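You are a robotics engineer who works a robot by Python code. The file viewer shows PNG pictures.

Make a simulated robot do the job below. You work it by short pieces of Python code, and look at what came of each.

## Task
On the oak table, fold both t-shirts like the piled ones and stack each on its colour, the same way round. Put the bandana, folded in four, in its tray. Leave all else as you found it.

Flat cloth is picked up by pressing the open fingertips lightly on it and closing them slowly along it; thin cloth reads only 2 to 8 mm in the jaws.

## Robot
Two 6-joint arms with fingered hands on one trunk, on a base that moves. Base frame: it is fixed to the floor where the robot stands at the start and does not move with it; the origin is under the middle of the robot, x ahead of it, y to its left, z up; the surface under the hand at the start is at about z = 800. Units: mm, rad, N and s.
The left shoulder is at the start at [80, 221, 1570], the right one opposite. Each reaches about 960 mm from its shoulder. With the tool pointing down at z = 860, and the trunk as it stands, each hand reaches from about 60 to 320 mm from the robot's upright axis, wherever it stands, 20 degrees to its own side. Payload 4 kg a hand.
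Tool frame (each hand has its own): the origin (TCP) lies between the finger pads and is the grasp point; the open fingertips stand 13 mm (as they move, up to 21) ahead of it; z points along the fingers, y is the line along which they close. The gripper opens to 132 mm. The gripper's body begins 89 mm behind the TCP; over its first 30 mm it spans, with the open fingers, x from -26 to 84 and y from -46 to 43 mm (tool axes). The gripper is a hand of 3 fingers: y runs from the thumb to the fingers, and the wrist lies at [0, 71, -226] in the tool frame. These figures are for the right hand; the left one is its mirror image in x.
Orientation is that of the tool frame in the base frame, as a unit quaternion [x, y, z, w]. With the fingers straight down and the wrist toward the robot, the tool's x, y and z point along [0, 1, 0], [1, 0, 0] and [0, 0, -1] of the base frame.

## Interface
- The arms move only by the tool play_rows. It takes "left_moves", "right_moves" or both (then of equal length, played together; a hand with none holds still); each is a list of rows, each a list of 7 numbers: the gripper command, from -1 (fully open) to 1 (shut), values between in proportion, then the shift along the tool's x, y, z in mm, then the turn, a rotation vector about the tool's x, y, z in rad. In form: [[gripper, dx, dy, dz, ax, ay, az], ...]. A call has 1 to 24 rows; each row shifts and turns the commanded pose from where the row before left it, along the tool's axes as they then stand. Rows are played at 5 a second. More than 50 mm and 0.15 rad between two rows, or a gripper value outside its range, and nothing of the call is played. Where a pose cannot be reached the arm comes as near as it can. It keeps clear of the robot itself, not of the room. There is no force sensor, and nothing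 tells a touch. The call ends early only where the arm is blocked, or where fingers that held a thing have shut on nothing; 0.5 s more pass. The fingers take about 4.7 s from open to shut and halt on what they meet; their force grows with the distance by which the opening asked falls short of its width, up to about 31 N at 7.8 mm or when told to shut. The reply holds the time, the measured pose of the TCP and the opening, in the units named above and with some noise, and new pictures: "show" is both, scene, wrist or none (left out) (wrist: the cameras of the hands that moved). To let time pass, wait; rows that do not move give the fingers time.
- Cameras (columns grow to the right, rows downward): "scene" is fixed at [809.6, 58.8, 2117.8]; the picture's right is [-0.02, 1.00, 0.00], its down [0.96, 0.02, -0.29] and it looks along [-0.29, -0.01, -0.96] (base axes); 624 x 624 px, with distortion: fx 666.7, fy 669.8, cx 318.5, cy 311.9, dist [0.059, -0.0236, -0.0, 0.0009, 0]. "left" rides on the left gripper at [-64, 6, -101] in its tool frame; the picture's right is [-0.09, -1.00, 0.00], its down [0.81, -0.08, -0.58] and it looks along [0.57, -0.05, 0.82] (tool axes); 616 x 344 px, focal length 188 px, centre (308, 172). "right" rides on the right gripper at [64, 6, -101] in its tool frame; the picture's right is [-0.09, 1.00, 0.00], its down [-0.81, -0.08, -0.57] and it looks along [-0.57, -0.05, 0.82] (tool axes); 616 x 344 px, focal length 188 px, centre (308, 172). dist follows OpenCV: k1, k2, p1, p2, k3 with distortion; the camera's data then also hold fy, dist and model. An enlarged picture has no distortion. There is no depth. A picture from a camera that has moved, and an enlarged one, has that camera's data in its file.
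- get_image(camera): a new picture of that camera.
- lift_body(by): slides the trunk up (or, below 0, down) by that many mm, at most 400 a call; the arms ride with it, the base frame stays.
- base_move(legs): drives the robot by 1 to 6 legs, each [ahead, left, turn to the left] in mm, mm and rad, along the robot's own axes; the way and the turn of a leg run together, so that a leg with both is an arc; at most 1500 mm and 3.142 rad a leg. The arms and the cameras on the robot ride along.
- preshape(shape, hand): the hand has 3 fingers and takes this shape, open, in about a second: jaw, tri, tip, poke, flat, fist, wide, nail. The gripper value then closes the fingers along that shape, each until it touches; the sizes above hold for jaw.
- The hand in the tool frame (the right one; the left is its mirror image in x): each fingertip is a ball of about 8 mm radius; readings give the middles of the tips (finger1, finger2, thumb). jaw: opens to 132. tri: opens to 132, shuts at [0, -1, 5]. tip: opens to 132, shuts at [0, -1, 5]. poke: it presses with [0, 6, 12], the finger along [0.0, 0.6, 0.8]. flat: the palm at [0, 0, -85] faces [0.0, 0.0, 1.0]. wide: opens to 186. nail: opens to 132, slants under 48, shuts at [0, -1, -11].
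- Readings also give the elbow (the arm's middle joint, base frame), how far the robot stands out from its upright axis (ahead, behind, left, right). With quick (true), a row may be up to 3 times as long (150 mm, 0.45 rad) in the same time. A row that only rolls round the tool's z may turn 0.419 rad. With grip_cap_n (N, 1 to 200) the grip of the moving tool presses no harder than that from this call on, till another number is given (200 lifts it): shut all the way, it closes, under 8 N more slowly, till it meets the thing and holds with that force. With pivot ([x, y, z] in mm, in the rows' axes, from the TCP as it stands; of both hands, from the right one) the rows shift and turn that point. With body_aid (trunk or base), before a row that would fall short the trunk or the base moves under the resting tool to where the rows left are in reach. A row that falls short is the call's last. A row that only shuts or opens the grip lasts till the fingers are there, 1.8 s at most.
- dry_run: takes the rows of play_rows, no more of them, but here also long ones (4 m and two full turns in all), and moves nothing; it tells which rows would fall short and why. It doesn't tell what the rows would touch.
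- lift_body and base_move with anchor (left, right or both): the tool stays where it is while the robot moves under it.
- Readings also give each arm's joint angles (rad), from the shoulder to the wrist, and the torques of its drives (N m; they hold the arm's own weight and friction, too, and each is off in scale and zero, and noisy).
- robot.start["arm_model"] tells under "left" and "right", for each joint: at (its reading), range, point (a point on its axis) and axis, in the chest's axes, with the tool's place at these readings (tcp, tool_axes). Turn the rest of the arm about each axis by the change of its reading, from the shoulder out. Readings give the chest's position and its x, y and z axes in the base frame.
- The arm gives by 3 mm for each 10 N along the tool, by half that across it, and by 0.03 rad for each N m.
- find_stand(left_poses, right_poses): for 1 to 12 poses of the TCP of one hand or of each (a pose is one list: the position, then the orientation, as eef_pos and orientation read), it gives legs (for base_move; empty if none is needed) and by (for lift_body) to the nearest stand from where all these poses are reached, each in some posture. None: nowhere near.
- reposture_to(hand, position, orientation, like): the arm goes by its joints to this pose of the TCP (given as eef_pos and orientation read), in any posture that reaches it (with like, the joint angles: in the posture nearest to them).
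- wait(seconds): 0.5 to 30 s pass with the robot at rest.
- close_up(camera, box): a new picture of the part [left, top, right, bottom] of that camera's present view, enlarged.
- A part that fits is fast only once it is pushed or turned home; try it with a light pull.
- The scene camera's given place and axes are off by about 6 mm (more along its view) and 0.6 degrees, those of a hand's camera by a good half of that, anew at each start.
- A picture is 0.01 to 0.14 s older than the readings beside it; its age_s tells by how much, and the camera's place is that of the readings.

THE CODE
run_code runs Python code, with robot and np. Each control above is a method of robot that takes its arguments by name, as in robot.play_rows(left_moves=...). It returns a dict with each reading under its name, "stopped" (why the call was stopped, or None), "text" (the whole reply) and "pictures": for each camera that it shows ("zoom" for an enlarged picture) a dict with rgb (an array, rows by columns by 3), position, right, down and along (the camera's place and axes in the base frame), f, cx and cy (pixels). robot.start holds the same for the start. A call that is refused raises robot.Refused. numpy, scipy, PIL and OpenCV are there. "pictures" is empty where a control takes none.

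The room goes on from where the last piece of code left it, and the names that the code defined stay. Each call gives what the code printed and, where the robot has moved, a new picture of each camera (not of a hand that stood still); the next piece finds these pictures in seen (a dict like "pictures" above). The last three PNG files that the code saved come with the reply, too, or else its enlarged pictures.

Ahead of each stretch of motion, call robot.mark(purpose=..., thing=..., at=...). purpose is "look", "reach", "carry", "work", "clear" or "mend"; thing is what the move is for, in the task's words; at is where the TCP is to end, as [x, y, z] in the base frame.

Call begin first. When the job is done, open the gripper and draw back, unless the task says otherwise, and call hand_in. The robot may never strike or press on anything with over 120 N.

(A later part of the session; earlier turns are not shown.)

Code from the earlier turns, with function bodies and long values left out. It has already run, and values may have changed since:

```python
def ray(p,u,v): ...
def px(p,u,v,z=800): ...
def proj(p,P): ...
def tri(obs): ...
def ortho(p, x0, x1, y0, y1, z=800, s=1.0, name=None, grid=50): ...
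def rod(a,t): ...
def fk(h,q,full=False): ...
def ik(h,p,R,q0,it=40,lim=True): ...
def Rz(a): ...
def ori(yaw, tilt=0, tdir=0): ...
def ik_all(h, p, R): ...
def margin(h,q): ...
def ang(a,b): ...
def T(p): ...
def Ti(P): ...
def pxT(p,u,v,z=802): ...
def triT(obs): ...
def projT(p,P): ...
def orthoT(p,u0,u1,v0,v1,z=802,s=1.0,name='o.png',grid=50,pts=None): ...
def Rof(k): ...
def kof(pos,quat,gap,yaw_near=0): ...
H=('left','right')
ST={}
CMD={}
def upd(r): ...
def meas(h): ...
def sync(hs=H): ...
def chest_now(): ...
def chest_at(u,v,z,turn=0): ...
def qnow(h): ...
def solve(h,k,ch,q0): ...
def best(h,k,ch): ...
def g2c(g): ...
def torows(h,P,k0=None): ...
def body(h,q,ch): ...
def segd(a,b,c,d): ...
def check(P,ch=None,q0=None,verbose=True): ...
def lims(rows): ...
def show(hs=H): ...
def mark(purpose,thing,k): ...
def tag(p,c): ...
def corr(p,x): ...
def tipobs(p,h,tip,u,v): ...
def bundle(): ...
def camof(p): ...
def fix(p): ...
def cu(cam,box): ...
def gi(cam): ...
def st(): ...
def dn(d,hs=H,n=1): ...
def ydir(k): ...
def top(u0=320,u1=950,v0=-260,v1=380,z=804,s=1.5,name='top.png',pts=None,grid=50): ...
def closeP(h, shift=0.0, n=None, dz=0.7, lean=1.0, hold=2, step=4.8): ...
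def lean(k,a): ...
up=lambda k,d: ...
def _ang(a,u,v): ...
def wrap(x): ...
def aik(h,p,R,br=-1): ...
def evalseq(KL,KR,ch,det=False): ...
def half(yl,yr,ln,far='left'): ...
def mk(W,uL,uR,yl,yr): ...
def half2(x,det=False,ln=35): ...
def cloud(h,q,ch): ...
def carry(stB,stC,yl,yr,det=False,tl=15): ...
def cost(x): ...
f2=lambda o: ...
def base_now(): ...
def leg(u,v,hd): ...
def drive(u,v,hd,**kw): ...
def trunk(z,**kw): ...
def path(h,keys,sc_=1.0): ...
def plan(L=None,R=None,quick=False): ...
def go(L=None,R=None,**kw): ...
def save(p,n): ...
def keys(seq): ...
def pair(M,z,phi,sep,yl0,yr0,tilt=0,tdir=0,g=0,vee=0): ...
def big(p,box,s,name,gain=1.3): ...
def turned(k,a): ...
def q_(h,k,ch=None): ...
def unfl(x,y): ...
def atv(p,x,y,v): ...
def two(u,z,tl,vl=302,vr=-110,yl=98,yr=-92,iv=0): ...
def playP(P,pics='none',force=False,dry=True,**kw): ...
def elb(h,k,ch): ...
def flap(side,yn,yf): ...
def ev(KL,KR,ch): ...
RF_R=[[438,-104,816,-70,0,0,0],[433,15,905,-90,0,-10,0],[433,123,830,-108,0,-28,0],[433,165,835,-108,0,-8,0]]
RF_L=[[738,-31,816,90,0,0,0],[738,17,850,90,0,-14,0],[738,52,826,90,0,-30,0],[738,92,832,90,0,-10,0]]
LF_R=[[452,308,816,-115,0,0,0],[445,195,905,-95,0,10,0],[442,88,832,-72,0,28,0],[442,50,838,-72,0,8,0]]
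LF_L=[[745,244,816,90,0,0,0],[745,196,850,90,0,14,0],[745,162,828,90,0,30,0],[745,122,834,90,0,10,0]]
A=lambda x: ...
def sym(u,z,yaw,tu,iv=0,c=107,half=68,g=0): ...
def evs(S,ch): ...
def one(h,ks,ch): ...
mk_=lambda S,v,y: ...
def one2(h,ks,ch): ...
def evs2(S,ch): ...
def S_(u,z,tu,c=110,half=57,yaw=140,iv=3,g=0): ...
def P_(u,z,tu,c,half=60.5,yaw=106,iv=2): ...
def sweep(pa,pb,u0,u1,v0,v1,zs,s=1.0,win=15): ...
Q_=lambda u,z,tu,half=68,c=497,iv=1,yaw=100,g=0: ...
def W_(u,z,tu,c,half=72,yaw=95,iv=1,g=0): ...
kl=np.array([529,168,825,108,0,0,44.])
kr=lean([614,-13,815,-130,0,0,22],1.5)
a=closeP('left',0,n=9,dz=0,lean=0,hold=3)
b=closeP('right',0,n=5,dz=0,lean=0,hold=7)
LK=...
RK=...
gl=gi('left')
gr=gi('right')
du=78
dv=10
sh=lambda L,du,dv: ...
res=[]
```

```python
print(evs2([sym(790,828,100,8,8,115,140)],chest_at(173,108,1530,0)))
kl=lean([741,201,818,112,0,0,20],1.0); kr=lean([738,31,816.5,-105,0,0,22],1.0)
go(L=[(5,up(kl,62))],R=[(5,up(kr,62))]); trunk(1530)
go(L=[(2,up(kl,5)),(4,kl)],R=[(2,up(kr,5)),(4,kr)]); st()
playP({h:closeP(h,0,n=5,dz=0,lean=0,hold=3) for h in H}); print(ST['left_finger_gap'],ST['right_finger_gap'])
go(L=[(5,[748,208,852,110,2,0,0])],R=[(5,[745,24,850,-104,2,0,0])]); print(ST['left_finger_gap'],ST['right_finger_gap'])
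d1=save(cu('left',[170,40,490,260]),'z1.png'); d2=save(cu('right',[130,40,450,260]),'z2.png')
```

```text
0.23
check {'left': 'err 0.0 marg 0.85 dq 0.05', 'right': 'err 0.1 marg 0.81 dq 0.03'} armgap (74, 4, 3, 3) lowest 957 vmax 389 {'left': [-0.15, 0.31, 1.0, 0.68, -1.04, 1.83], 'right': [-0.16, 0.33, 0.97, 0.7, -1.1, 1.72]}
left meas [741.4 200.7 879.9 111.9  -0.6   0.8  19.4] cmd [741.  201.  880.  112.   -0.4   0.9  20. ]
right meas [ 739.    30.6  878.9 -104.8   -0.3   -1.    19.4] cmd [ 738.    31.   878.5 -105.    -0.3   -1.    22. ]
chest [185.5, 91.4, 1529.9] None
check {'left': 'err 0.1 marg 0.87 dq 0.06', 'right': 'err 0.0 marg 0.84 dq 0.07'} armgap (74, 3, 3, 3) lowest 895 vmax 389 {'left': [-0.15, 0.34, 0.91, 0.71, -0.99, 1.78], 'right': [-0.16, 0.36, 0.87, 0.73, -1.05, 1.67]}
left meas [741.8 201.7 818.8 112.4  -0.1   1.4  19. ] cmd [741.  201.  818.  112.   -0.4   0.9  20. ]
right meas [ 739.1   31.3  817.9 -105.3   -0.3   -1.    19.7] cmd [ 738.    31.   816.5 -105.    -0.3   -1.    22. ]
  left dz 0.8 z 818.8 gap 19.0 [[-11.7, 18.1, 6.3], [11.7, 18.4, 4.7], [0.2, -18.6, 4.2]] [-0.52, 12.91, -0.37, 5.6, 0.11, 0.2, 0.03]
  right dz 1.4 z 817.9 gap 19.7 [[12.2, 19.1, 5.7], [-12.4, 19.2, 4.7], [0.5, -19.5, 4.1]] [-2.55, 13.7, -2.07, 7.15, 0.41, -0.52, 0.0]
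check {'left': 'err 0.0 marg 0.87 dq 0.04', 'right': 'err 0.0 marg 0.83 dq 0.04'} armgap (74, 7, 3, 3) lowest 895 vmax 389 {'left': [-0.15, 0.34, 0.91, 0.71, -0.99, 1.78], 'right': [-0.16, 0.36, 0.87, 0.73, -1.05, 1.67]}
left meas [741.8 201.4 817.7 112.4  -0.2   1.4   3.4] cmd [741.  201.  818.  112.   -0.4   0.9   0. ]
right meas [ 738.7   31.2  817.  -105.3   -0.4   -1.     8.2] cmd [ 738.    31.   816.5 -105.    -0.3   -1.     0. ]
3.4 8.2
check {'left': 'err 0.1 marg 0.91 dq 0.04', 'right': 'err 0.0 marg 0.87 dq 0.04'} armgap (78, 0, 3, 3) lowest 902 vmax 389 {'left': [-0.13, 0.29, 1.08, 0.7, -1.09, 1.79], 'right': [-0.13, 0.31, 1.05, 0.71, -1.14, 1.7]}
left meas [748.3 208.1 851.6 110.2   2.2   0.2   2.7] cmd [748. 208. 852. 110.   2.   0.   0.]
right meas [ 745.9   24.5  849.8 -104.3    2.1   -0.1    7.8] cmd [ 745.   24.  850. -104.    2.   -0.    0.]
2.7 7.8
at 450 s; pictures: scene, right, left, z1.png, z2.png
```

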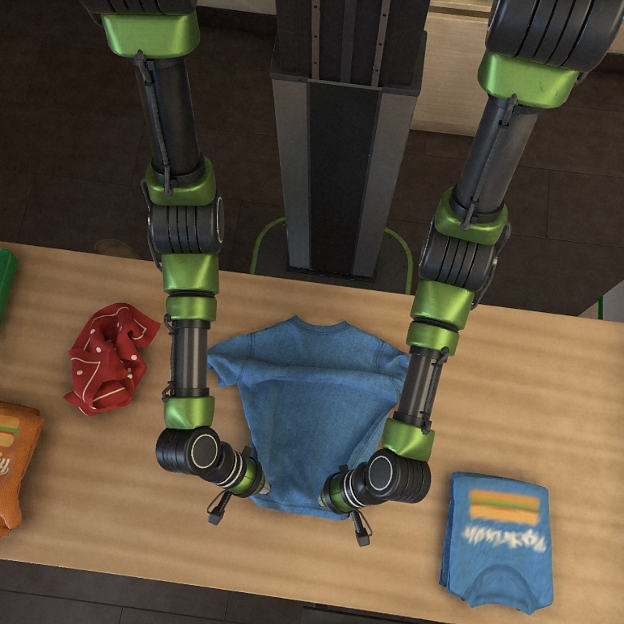

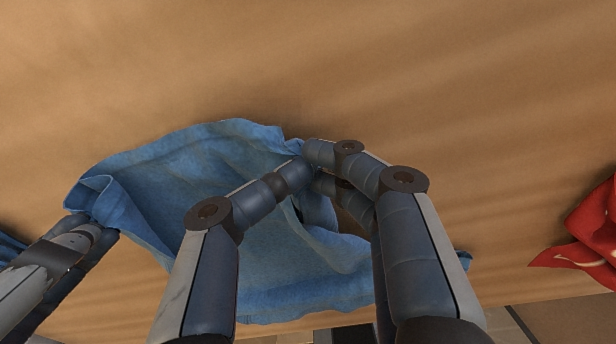

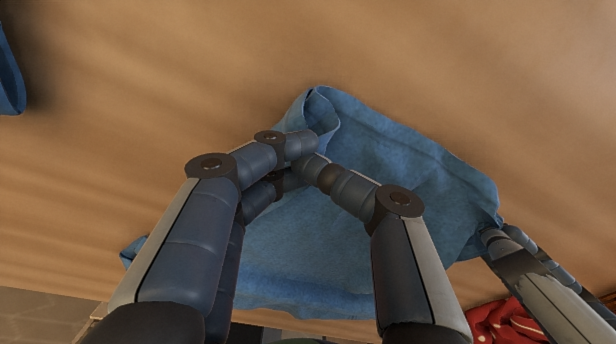

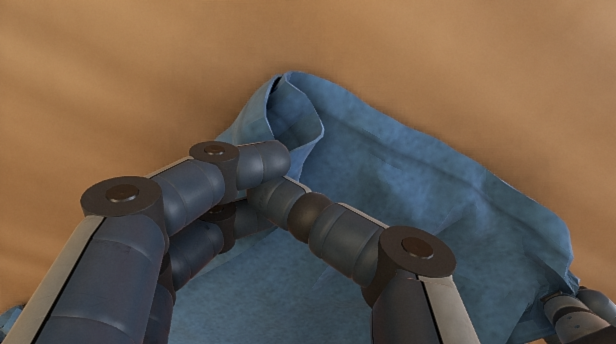

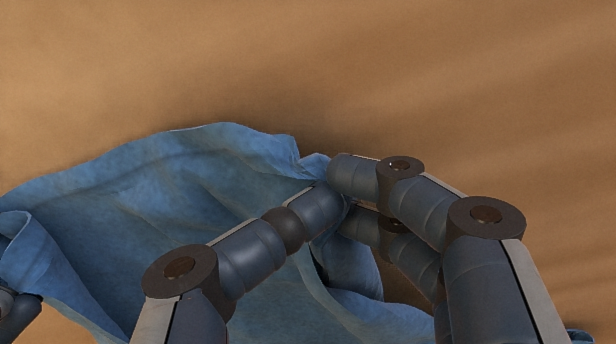

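```python
go(L=[(6,[772,238,868,105,6,-8,0]),(10,[788,252,856,102,8,-14,0])],R=[(6,[770,0,862,-102,6,4,0]),(10,[788,-12,850,-100,8,8,0])])
u0,v0,h0=base_now(); drive(u0+28,v0,h0); CMD['left'][6]=CMD['right'][6]=0
t=top(360,920,-180,400,806,1.6); d1=save(cu('left',[170,40,560,290]),'z1.png'); d2=save(cu('right',[60,40,450,290]),'z2.png')
```

```text
check {'left': 'err 0.0 marg 0.78 dq 0.08', 'right': 'err 0.1 marg 0.82 dq 0.06'} armgap (106, 0, 3, 3) lowest 927 vmax 435 {'left': [0.08, 0.41, 0.82, 1.03, -1.22, 1.29], 'right': [0.01, 0.4, 0.86, 0.92, -1.17, 1.35]}
left meas [787.7 252.6 856.9 102.2   8.2 -13.9   2.4] cmd [788. 252. 856. 102.   8. -14.   0.]
right meas [ 788.1  -11.5  850.2 -100.4    8.2    8.1    7.8] cmd [ 788.  -12.  850. -100.    8.    8.    0.]
base [175.3 111.7   0.2] stopped in leg 1: the held thing left the tool; the commanded pose is now the measured one
left meas [797.5 252.1 855.9 102.2   8.2 -13.9   0. ] cmd [797.5 252.1 855.9 102.2   8.2 -13.9   0. ]
right meas [ 798.7  -11.6  850.  -100.4    8.1    8.     7.8] cmd [ 798.7  -11.6  850.  -100.4    8.1    8.     0. ]
at 455 s; pictures: scene, right, left, top.png, z1.png, z2.png
```

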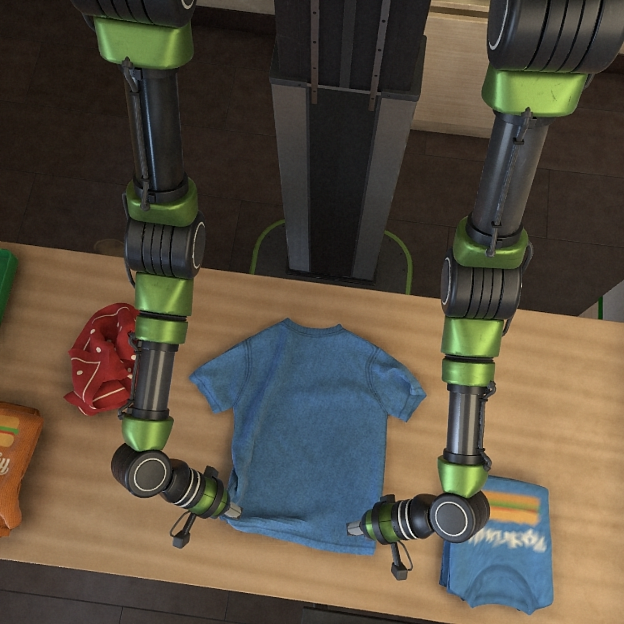

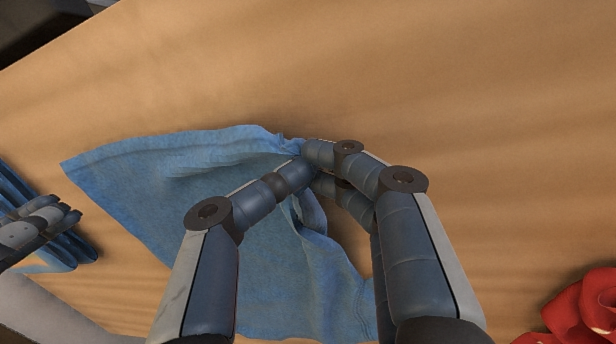

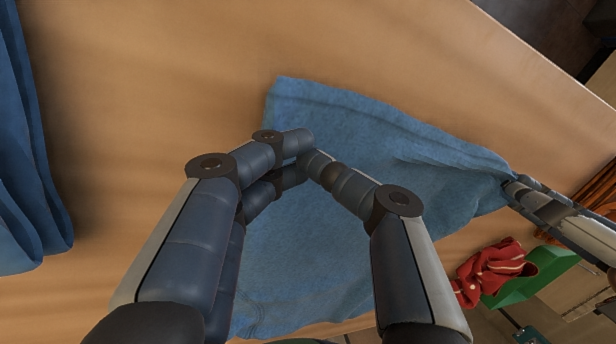

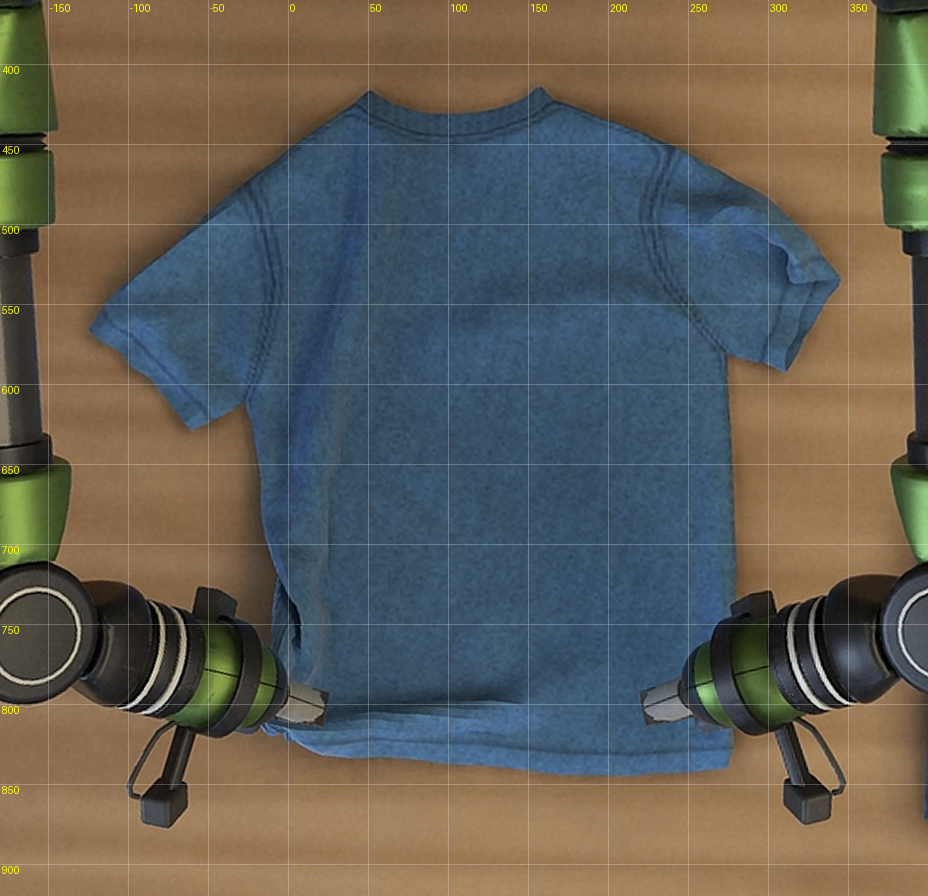

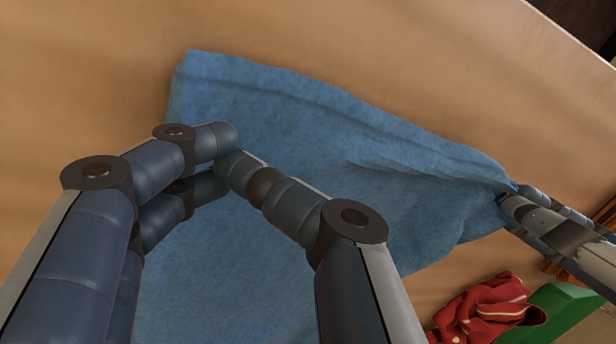

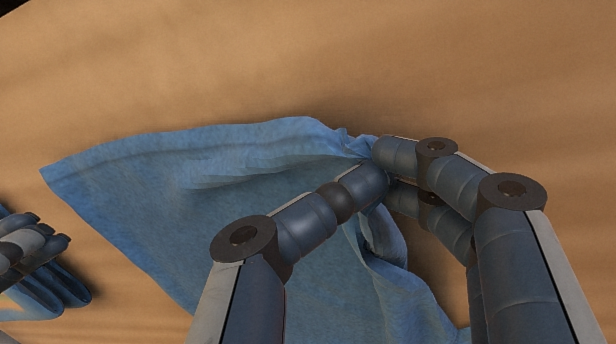

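```python
sync(); CMD['left'][6]=CMD['right'][6]=0
mark('clear','blue t-shirt',[760,-70,890])
go(R=[(5,[798,-16,823,-98,8,6,0]),(10,[800,-26,823,-96,8,4,24]),(13,[810,-50,826,-94,8,0,24]),(19,[760,-90,890,-92,4,0,22])],L=[(10,[798,255,865,100,8,-8,18]),(19,[790,250,890,96,6,0,18])])
t=top(360,920,-180,400,806,1.6); gr=gi('right'); orthoT(gr,660,880,-100,120,806,3,'r.png',20)
```

```text
check {'left': 'err 0.1 marg 0.69 dq 0.03', 'right': 'err 0.1 marg 0.51 dq 0.12'} armgap (211, 0, 6, 6) lowest 900 vmax 434 {'left': [-0.03, 0.35, 1.1, 0.72, -1.32, 1.53], 'right': [0.11, 0.31, 1.17, 0.71, -1.5, 1.41]}
left meas [789.9 249.9 891.3  96.    6.2   0.1  16.7] cmd [790. 250. 890.  96.   6.  -0.  18.]
right meas [759.4 -90.3 890.4 -92.1   4.1  -0.3  24.1] cmd [760. -90. 890. -92.   4.   0.  22.]
at 459 s; pictures: scene, right, left, top.png, r.png
```

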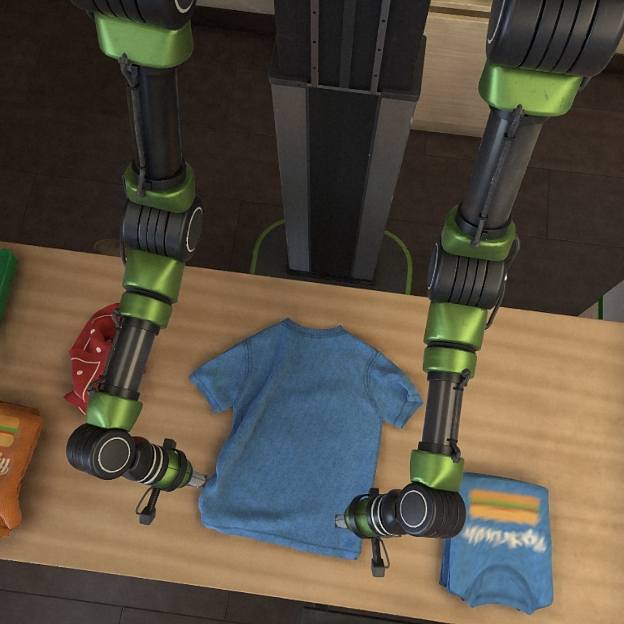

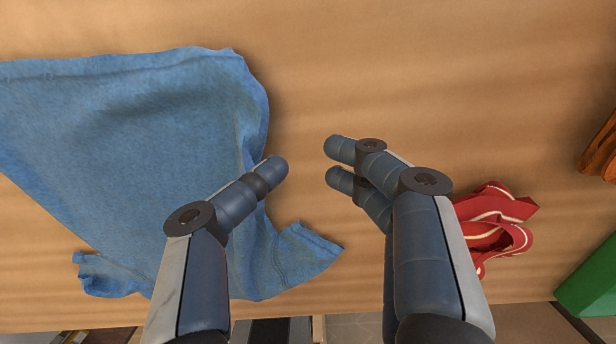

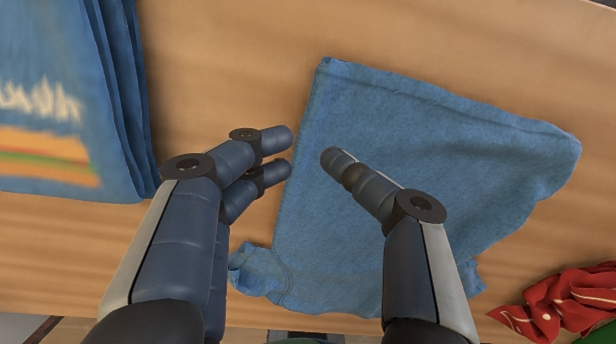

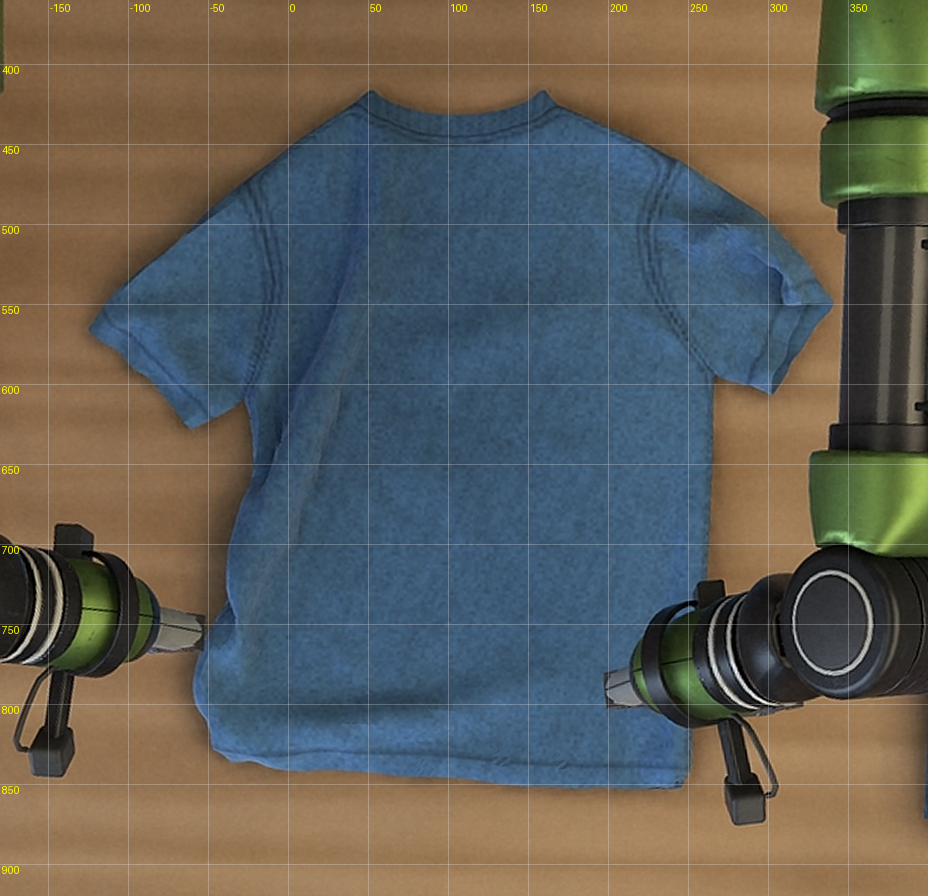

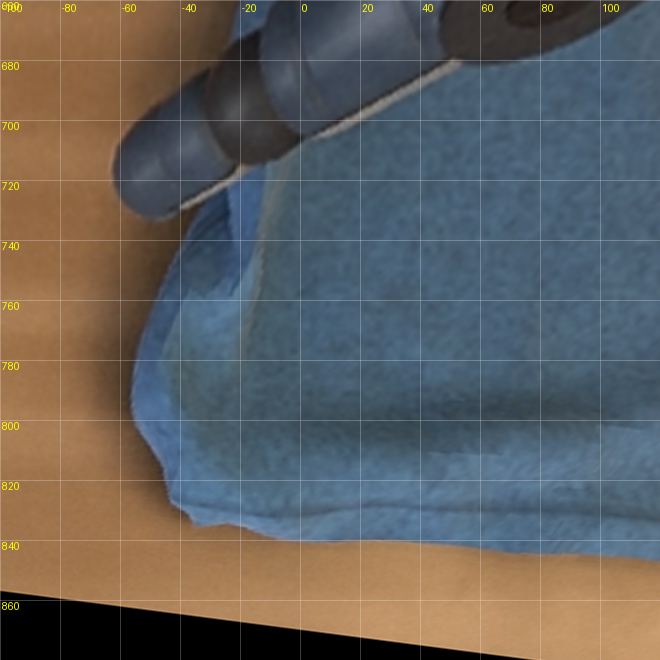

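```python
d2=save(cu('right',[170,35,320,165]),'z2.png'); d1=save(cu('left',[480,110,600,230]),'z1.png'); d3=save(cu('scene',[180,380,280,545]),'z3.png')
```

```text
at 459 s; pictures: z2.png, z1.png, z3.png
```

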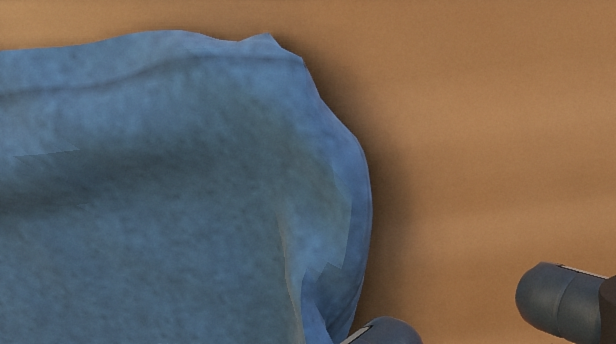

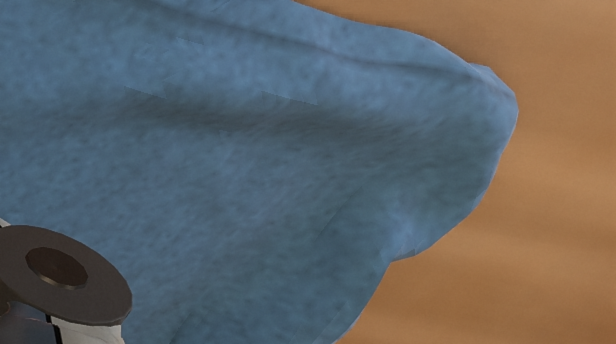

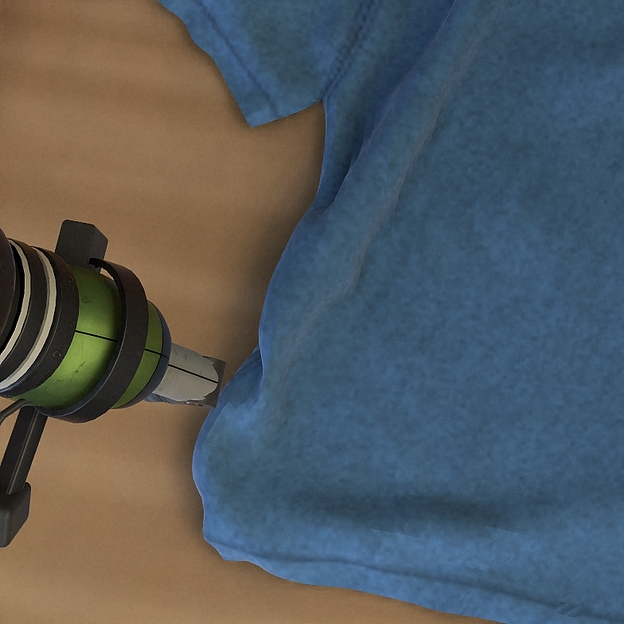

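```python
mark('reach','blue t-shirt',[812,-36,862])
go(R=[(9,[600,-20,892,-62,0,0,16])],L=[(9,[740,215,892,112,4,0,22])])
drive(207,150,-28)
go(L=[(14,[812,-38,864,92,4,0,22])],R=[(14,[563,-93,856,-62,0,0,16])])
gl=gi('left'); gr=gi('right'); orthoT(gl,730,890,-120,60,808,4,'l.png',20); orthoT(gr,490,650,-180,0,805,4,'r.png',20); d1=save(cu('left',[240,70,420,190]),'z1.png')
```

```text
check {'left': 'err 0.1 marg 0.71 dq 0.04', 'right': 'err 0.0 marg 0.17 dq 0.05'} armgap (153, 8, 3, 4) lowest 969 vmax 389 {'left': [-0.12, 0.18, 1.35, 0.65, -1.17, 1.9], 'right': [-0.07, -0.01, 1.58, 0.65, -1.84, 1.24]}
left meas [740.1 215.3 892.9 112.    4.1   0.1  21.8] cmd [740. 215. 892. 112.   4.   0.  22.]
right meas [600.6 -20.1 891.9 -61.8   0.1  -0.1  16. ] cmd [600. -20. 892. -62.   0.   0.  16.]
base [210.9 152.8 -28.4] None
left meas [754.3 -26.2 892.5  83.6   3.7  -1.8  21.8] cmd [754.3 -26.2 892.5  83.6   3.7  -1.8  22. ]
right meas [ 519.8 -167.2  891.6  -90.3    0.1    0.    16. ] cmd [ 519.8 -167.2  891.6  -90.3    0.1    0.    16. ]
check {'left': 'err 0.1 marg 0.85 dq 0.04', 'right': 'err 0.0 marg 0.14 dq 0.03'} armgap (114, 13, 3, 4) lowest 935 vmax 362 {'left': [-0.1, 0.34, 1.04, 0.63, -0.98, 1.92], 'right': [-0.32, 0.15, 1.29, 0.56, -1.87, 0.96]}
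left meas [811.4 -37.5 864.1  92.1   4.   -0.2  21.8] cmd [812. -38. 864.  92.   4.  -0.  22.]
right meas [562.6 -92.6 857.2 -61.8  -0.2  -0.2  16. ] cmd [563. -93. 856. -62.   0.   0.  16.]
at 467 s; pictures: scene, right, left, l.png, r.png, z1.png
```

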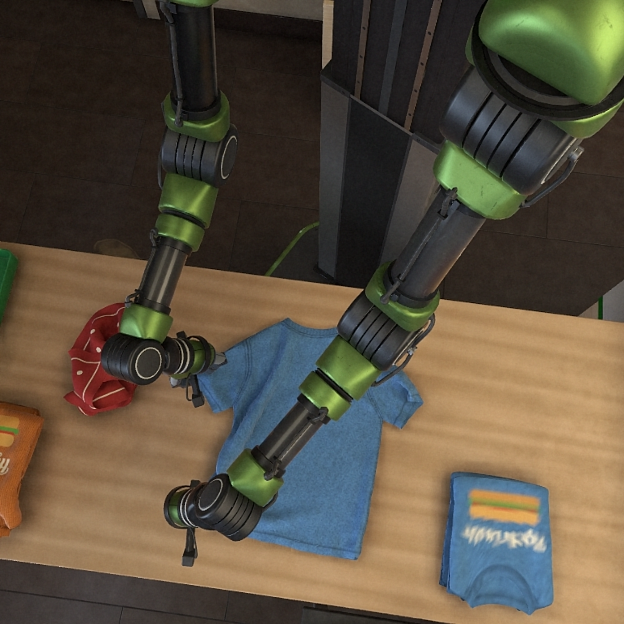

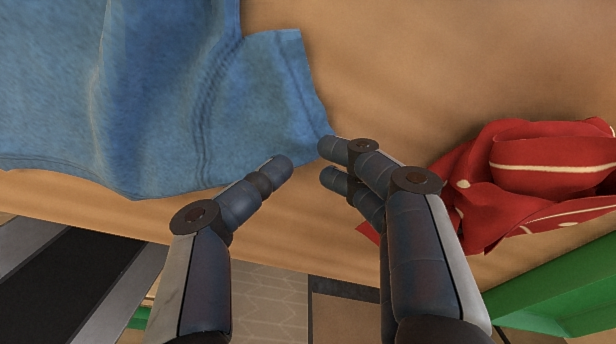

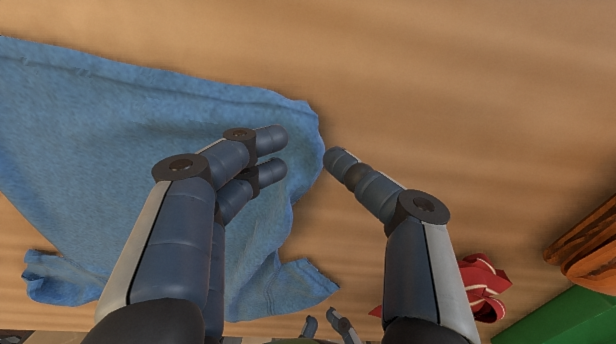

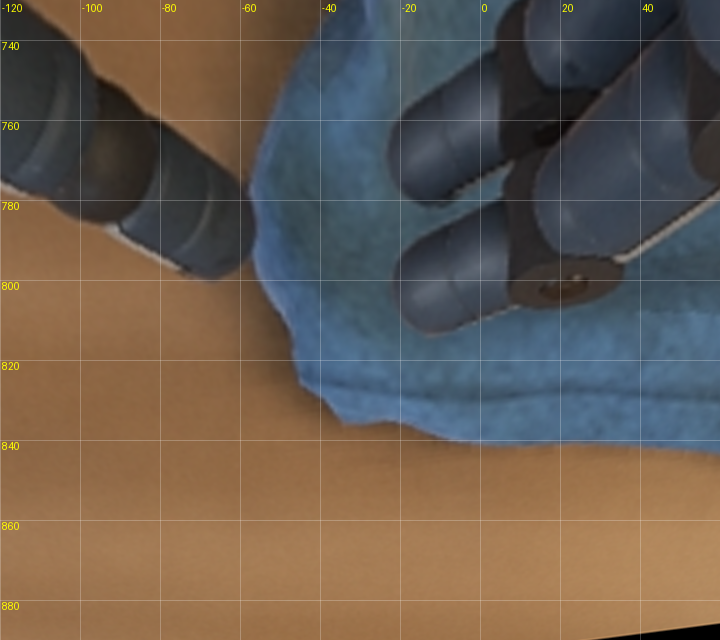

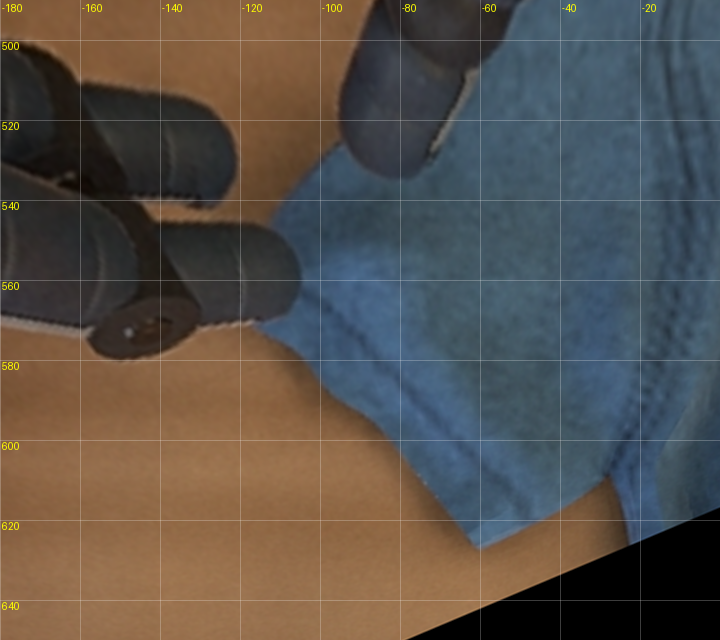

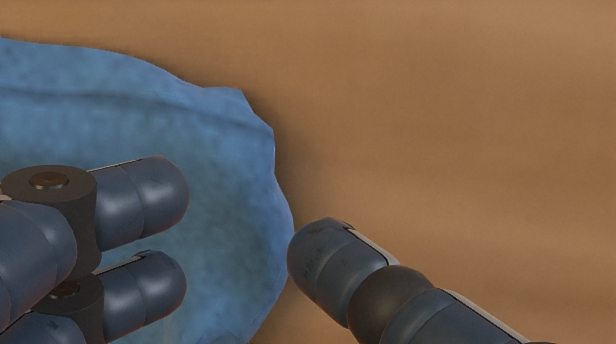

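```python
kl=lean([815,-38,814.6,90,0,0,22],1.5); kr=lean([562,-94,814.8,-58,0,0,16],1.5)
go(L=[(4,up(kl,10)),(6,kl)],R=[(4,up(kr,9)),(6,kr)]); st()
playP({'left':closeP('left',8,n=5,dz=0,lean=0,hold=3),'right':closeP('right',-10,n=4,dz=-0.5,lean=0,hold=4)}); print(ST['left_finger_gap'],ST['right_finger_gap'])
mark('work','blue t-shirt',[510,125,840])
go(L=[(3,[816,-34,836,90,0,0,0]),(8,[817,-22,876,90,0,0,0])],R=[(3,[545,-94,836,-60,0,0,0]),(8,[515,-72,890,-70,0,-2,0])]); print(ST['left_finger_gap'],ST['right_finger_gap'])
t=top(360,920,-180,400,806,1.6); d1=save(cu('left',[60,40,420,290]),'z1.png'); d2=save(cu('right',[60,0,420,250]),'z2.png')
```

```text
check {'left': 'err 0.0 marg 0.55 dq 0.13', 'right': 'err 0.1 marg 0.16 dq 0.06'} armgap (119, 0, 3, 4) lowest 894 vmax 363 {'left': [-0.08, 0.53, 0.59, 0.75, -0.86, 1.72], 'right': [-0.33, 0.18, 1.12, 0.5, -1.76, 0.83]}
left meas [814.7 -37.8 816.4  90.1   0.1   1.4  22.1] cmd [815.  -38.  814.6  90.    0.    1.5  22. ]
right meas [560.8 -93.7 816.5 -57.9   0.6  -1.4  16.3] cmd [562.  -94.  814.8 -58.    0.8  -1.3  16. ]
  left dz 1.8 z 816.4 gap 22.1 [[-11.9, 18.5, 4.8], [12.2, 18.9, 4.6], [0.7, -19.6, 4.0]] [-0.42, 14.65, -0.36, 4.9, 0.37, 0.2, -0.03]
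  right dz 1.7 z 816.5 gap 16.3 [[12.3, 15.6, 4.6], [-12.1, 16.3, 4.8], [-0.2, -17.8, 4.2]] [-2.73, 10.21, -2.09, 6.74, 0.29, -0.78, 0.03]
check {'left': 'err 0.0 marg 0.55 dq 0.07', 'right': 'err 0.1 marg 0.25 dq 0.03'} armgap (129, 0, 3, 4) lowest 893 vmax 364 {'left': [-0.07, 0.51, 0.62, 0.75, -0.88, 1.72], 'right': [-0.35, 0.17, 1.14, 0.51, -1.76, 0.85]}
left meas [814.8 -29.9 815.2  90.1   0.2   1.3   9.2] cmd [815.  -30.  814.6  90.    0.    1.5   0. ]
right meas [555.5 -85.5 814.4 -57.9   0.6  -1.4   8.2] cmd [556.7 -85.5 814.3 -58.    0.8  -1.3   0. ]
9.2 8.2
check {'left': 'err 0.1 marg 0.65 dq 0.05', 'right': 'err 0.0 marg 0.13 dq 0.08'} armgap (137, 0, 3, 4) lowest 900 vmax 363 {'left': [-0.05, 0.37, 1.03, 0.66, -1.1, 1.9], 'right': [-0.36, -0.04, 1.61, 0.6, -1.88, 1.19]}
left meas [816.2 -21.  876.3  90.1   0.2   0.1   9.2] cmd [817. -22. 876.  90.   0.   0.   0.]
right meas [513.7 -71.7 890.2 -70.    0.   -2.1   7.1] cmd [515. -72. 890. -70.   0.  -2.   0.]
9.2 7.1
at 475 s; pictures: scene, right, left, top.png, z1.png, z2.png
```

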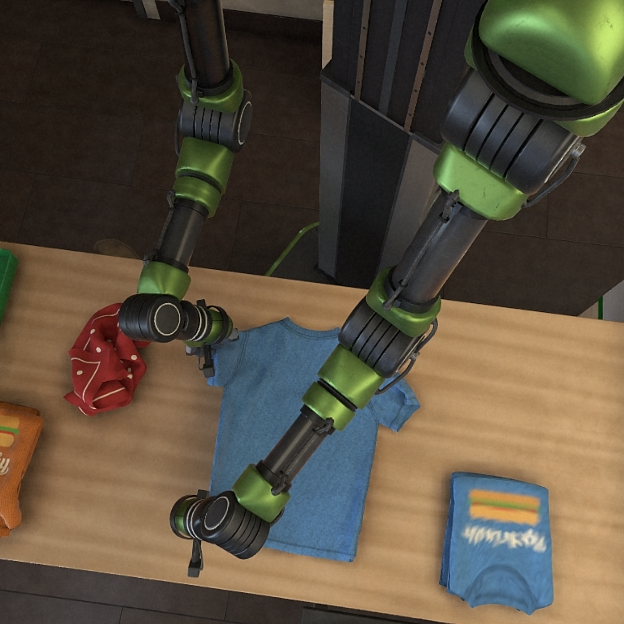

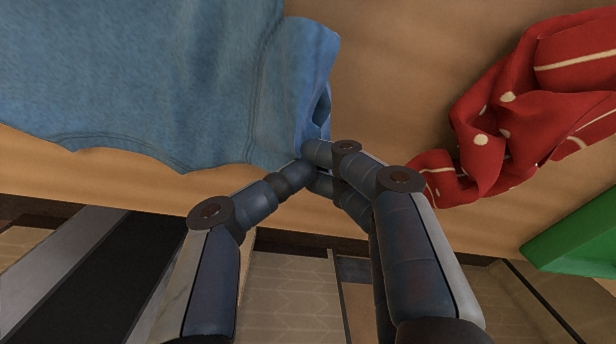

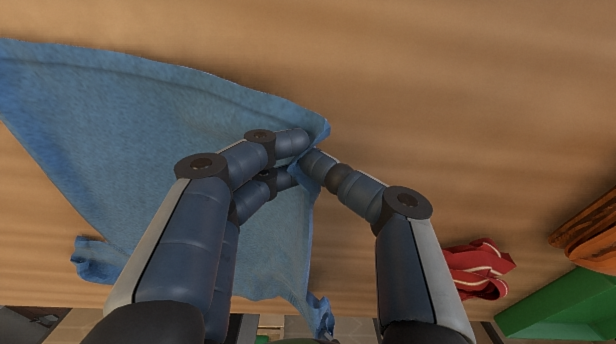

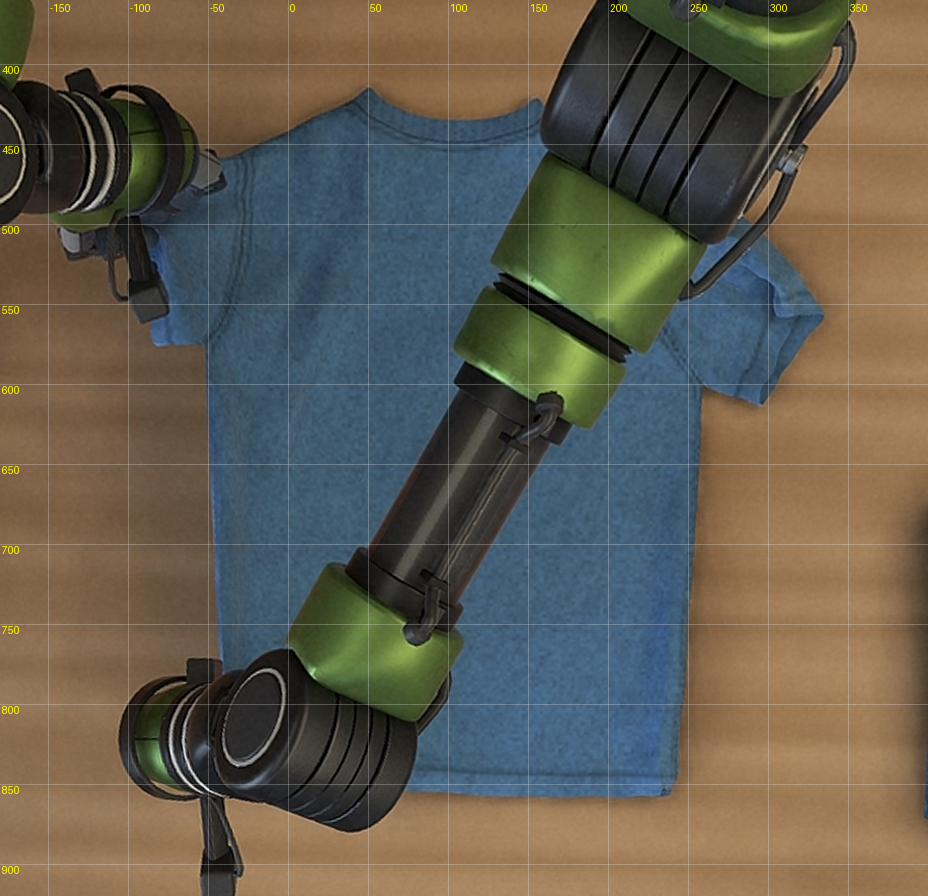

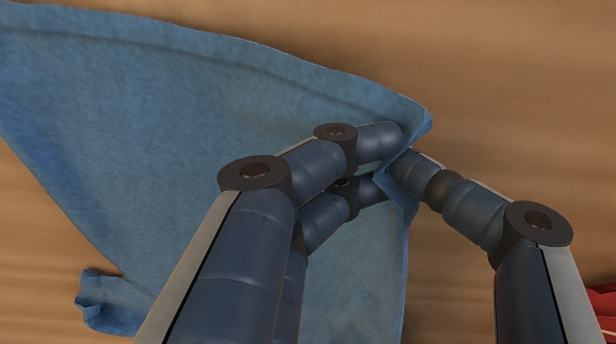

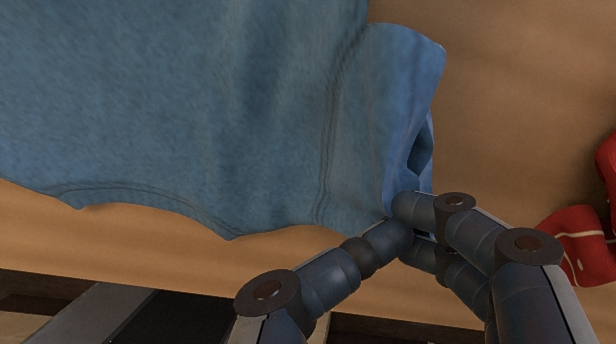

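```python
LK=[(3,[817,-24,860,90,0,-2,0]),(7,[818,-8,851,88,0,-10,0]),(11,[819,15,845,87,0,-20,0]),(14,[820,29,834,86,0,-27,0]),(16,[820,35,825,86,0,-30,0])]
for tl in (40,34,28):
    RK=[(3,[513,-45,908,-77,0,-6,0]),(7,[511,10,914,-88,0,-tl*0.4,0]),(11,[511,70,892,-100,0,-tl*0.7,0]),(14,[512,102,860,-108,0,-tl*0.92,0]),(16,[512,113,839,-112,0,-tl,0])]
    P=plan(LK,RK); ok,q,d=check(P)
    if ok and d>18: break
print(tl); playP(P); print(ST['left_finger_gap'],ST['right_finger_gap'])
t=top(360,920,-100,400,808,1.6); d2=save(cu('right',[160,0,480,240]),'z2.png')
```

```text
check {'left': 'err 0.0 marg 0.57 dq 0.07', 'right': 'err 0.0 marg 0.15 dq 0.11'} armgap (28, 12, 0, 2) lowest 887 vmax 363 {'left': [0.27, 0.4, 0.61, 1.35, -1.24, 1.04], 'right': [-1.25, 0.16, 1.19, -0.2, -1.2, 2.68]}
40
check {'left': 'err 0.0 marg 0.57 dq 0.07', 'right': 'err 0.0 marg 0.15 dq 0.11'} armgap (28, 12, 0, 2) lowest 887 vmax 363 {'left': [0.27, 0.4, 0.61, 1.35, -1.24, 1.04], 'right': [-1.25, 0.16, 1.19, -0.2, -1.2, 2.68]}
left meas [819.5  35.7 825.6  86.    0.1 -30.2   8.8] cmd [820.  35. 825.  86.   0. -30.   0.]
right meas [ 511.1  114.1  839.7 -112.     0.1  -39.8    4.8] cmd [ 512.  113.  839. -112.    0.  -40.    0.]
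8.8 4.8
at 485 s; pictures: scene, right, left, top.png, z2.png
```

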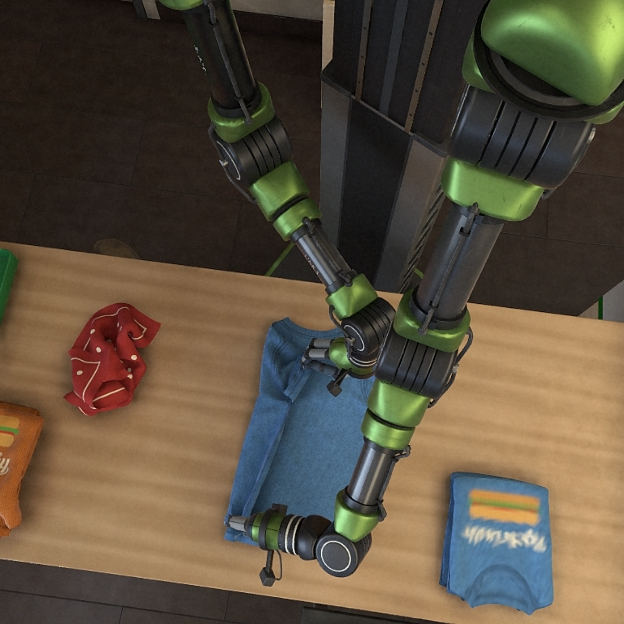

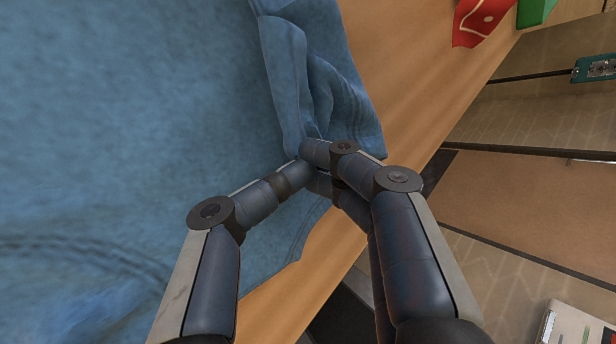

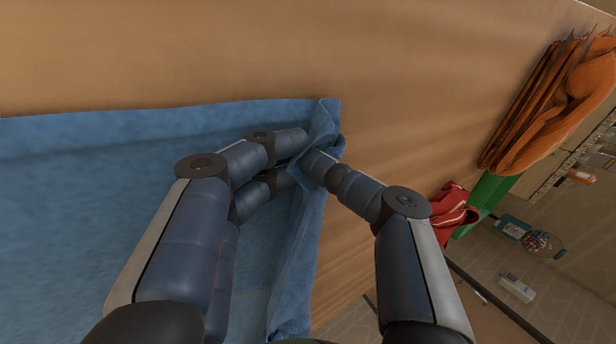

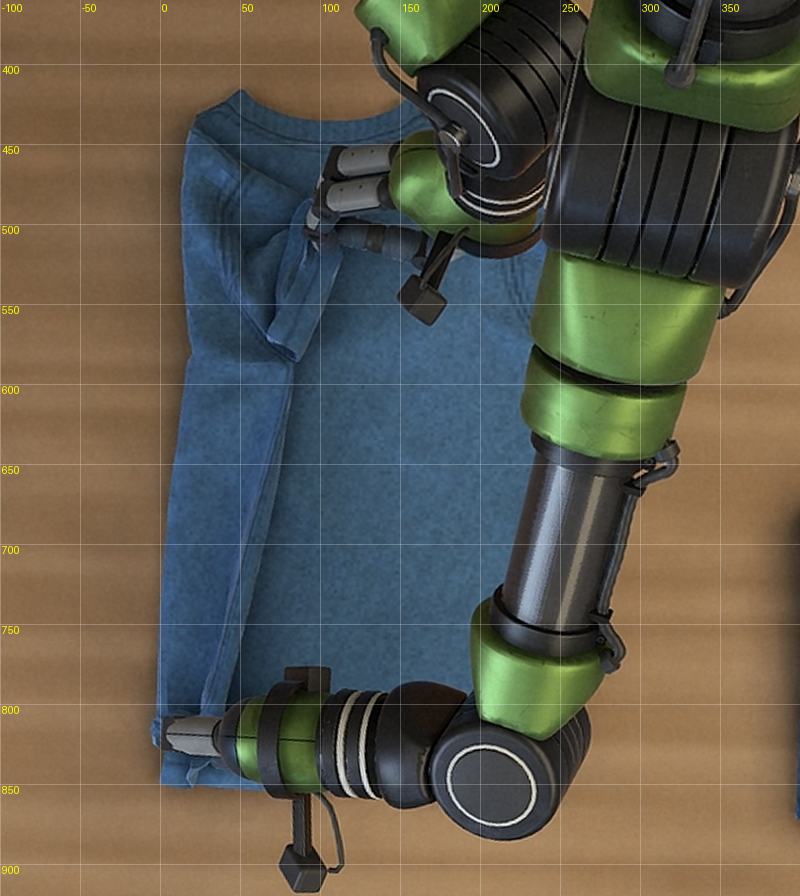

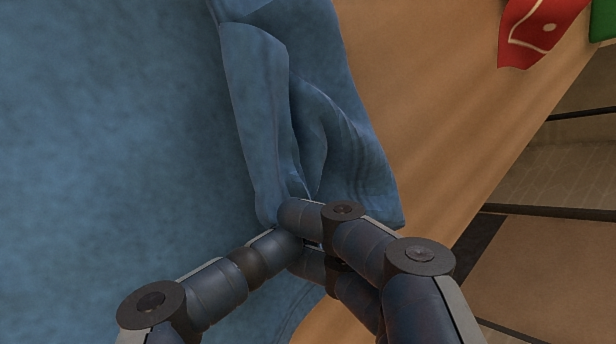

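```python
mark('clear','blue t-shirt',[836,222,858])
LK=[(2,[820,39,823,86,0,-30,0]),(6,[820,48,826,86,0,-21,21]),(9,[821,70,824,86,0,-4,21]),(12,[822,92,827,86,0,0,21]),(16,[828,150,866,87,0,0,18]),(22,[836,221,857,87,0,0,18])]
RK=[(2,[511,122,834,-112,0,-38,0]),(6,[514,130,832,-112,0,-24,20]),(9,[526,148,826,-112,0,-6,20]),(12,[544,178,826,-112,0,0,20]),(16,[548,230,868,-113,0,0,18]),(22,[553,300,866,-116,0,0,18])]
P=plan(LK,RK); ok,q,d=check(P)
if d>12: playP(P)
gl=gi('left'); gr=gi('right'); orthoT(gl,750,910,140,320,804,4,'l.png',20); orthoT(gr,480,640,200,380,808,4,'r.png',20); t=top(360,920,-100,400,808,1.6)
```

```text
check {'left': 'err 0.0 marg 0.55 dq 0.14', 'right': 'err 0.1 marg 0.32 dq 0.15'} armgap (-10, 21, 0, 2) lowest 885 vmax 365 {'left': [0.46, 0.23, 1.18, 0.7, -1.46, 1.46], 'right': [-1.24, 0.27, 1.16, 0.34, -0.79, 2.6]}
at 486 s; pictures: l.png, r.png, top.png
```

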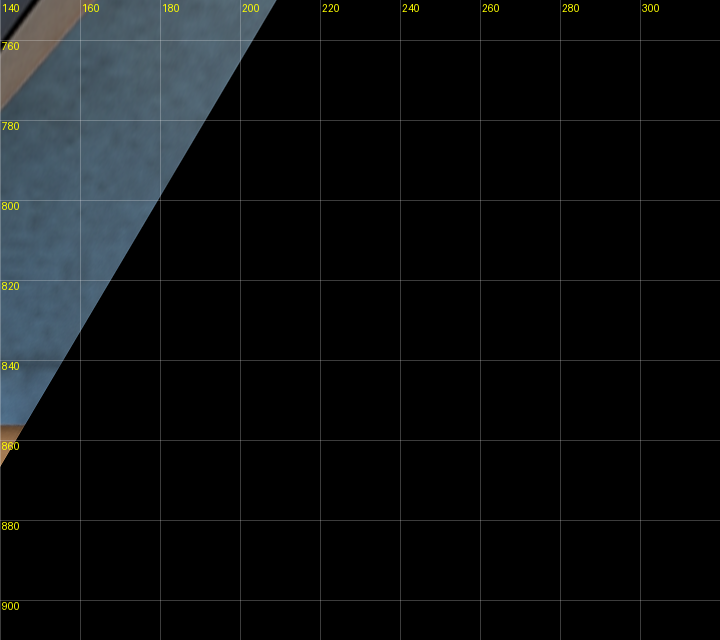

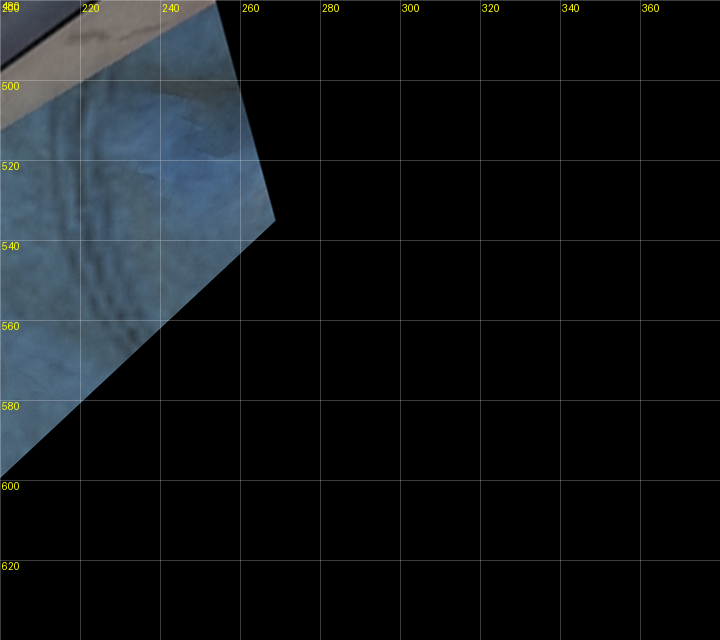

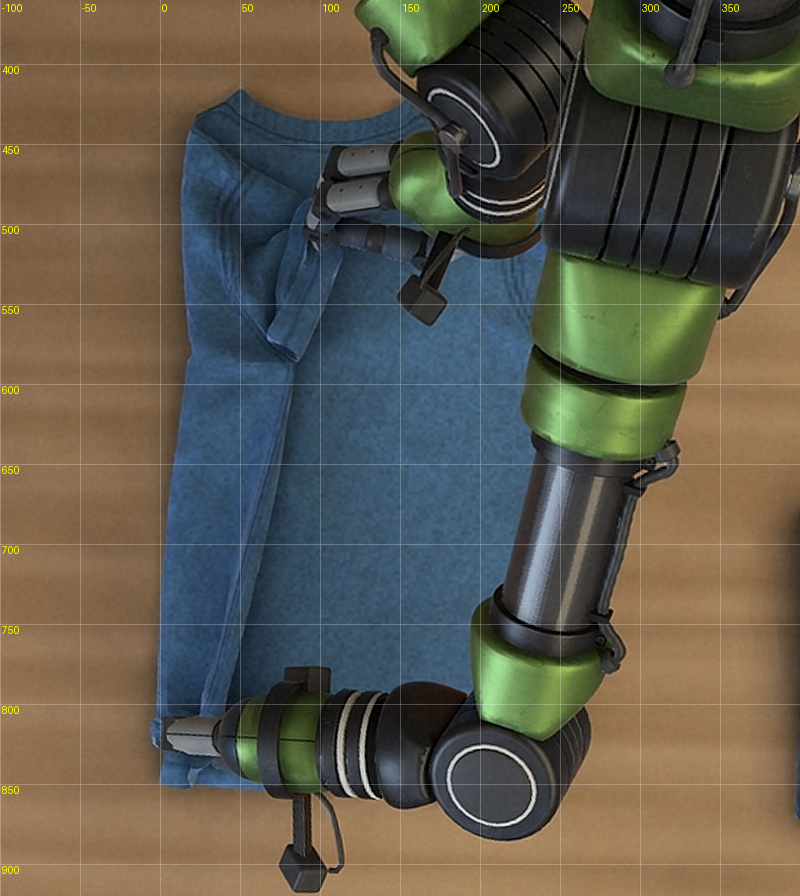

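```python
LK=[(2,[820,39,823,86,0,-30,0]),(6,[820,48,826,86,0,-21,21]),(9,[821,70,824,86,0,-4,21]),(12,[822,92,827,86,0,0,21]),(18,[832,190,866,87,0,0,18])]
RK=[(2,[511,122,834,-112,0,-38,0]),(6,[514,130,832,-112,0,-24,20]),(9,[526,148,826,-112,0,-6,20]),(12,[544,178,826,-112,0,0,20]),(18,[548,215,868,-113,0,0,18])]
P=plan(LK,RK); ok,q,d=check(P)
if d>12: playP(P)
t=top(360,920,-100,400,808,1.6); d2=save(cu('right',[330,20,616,240]),'z2.png'); d1=save(cu('left',[380,70,616,270]),'z1.png')
```

```text
check {'left': 'err 0.0 marg 0.56 dq 0.14', 'right': 'err 0.1 marg 0.32 dq 0.15'} armgap (49, 17, 1, 2) lowest 885 vmax 365 {'left': [0.39, 0.22, 1.23, 0.7, -1.44, 1.53], 'right': [-1.08, 0.1, 1.38, 0.46, -0.92, 2.39]}
check {'left': 'err 0.0 marg 0.56 dq 0.14', 'right': 'err 0.1 marg 0.32 dq 0.15'} armgap (49, 17, 1, 2) lowest 885 vmax 365 {'left': [0.39, 0.22, 1.23, 0.7, -1.44, 1.53], 'right': [-1.08, 0.1, 1.38, 0.46, -0.92, 2.39]}
left meas [831.4 190.9 866.6  86.8   0.2   0.1  17.3] cmd [832. 190. 866.  87.   0.   0.  18.]
right meas [ 547.3  215.7  867.5 -112.9    0.1   -0.1   17.3] cmd [ 548.  215.  868. -113.    0.    0.   18.]
at 494 s; pictures: scene, right, left, top.png, z2.png, z1.png
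```

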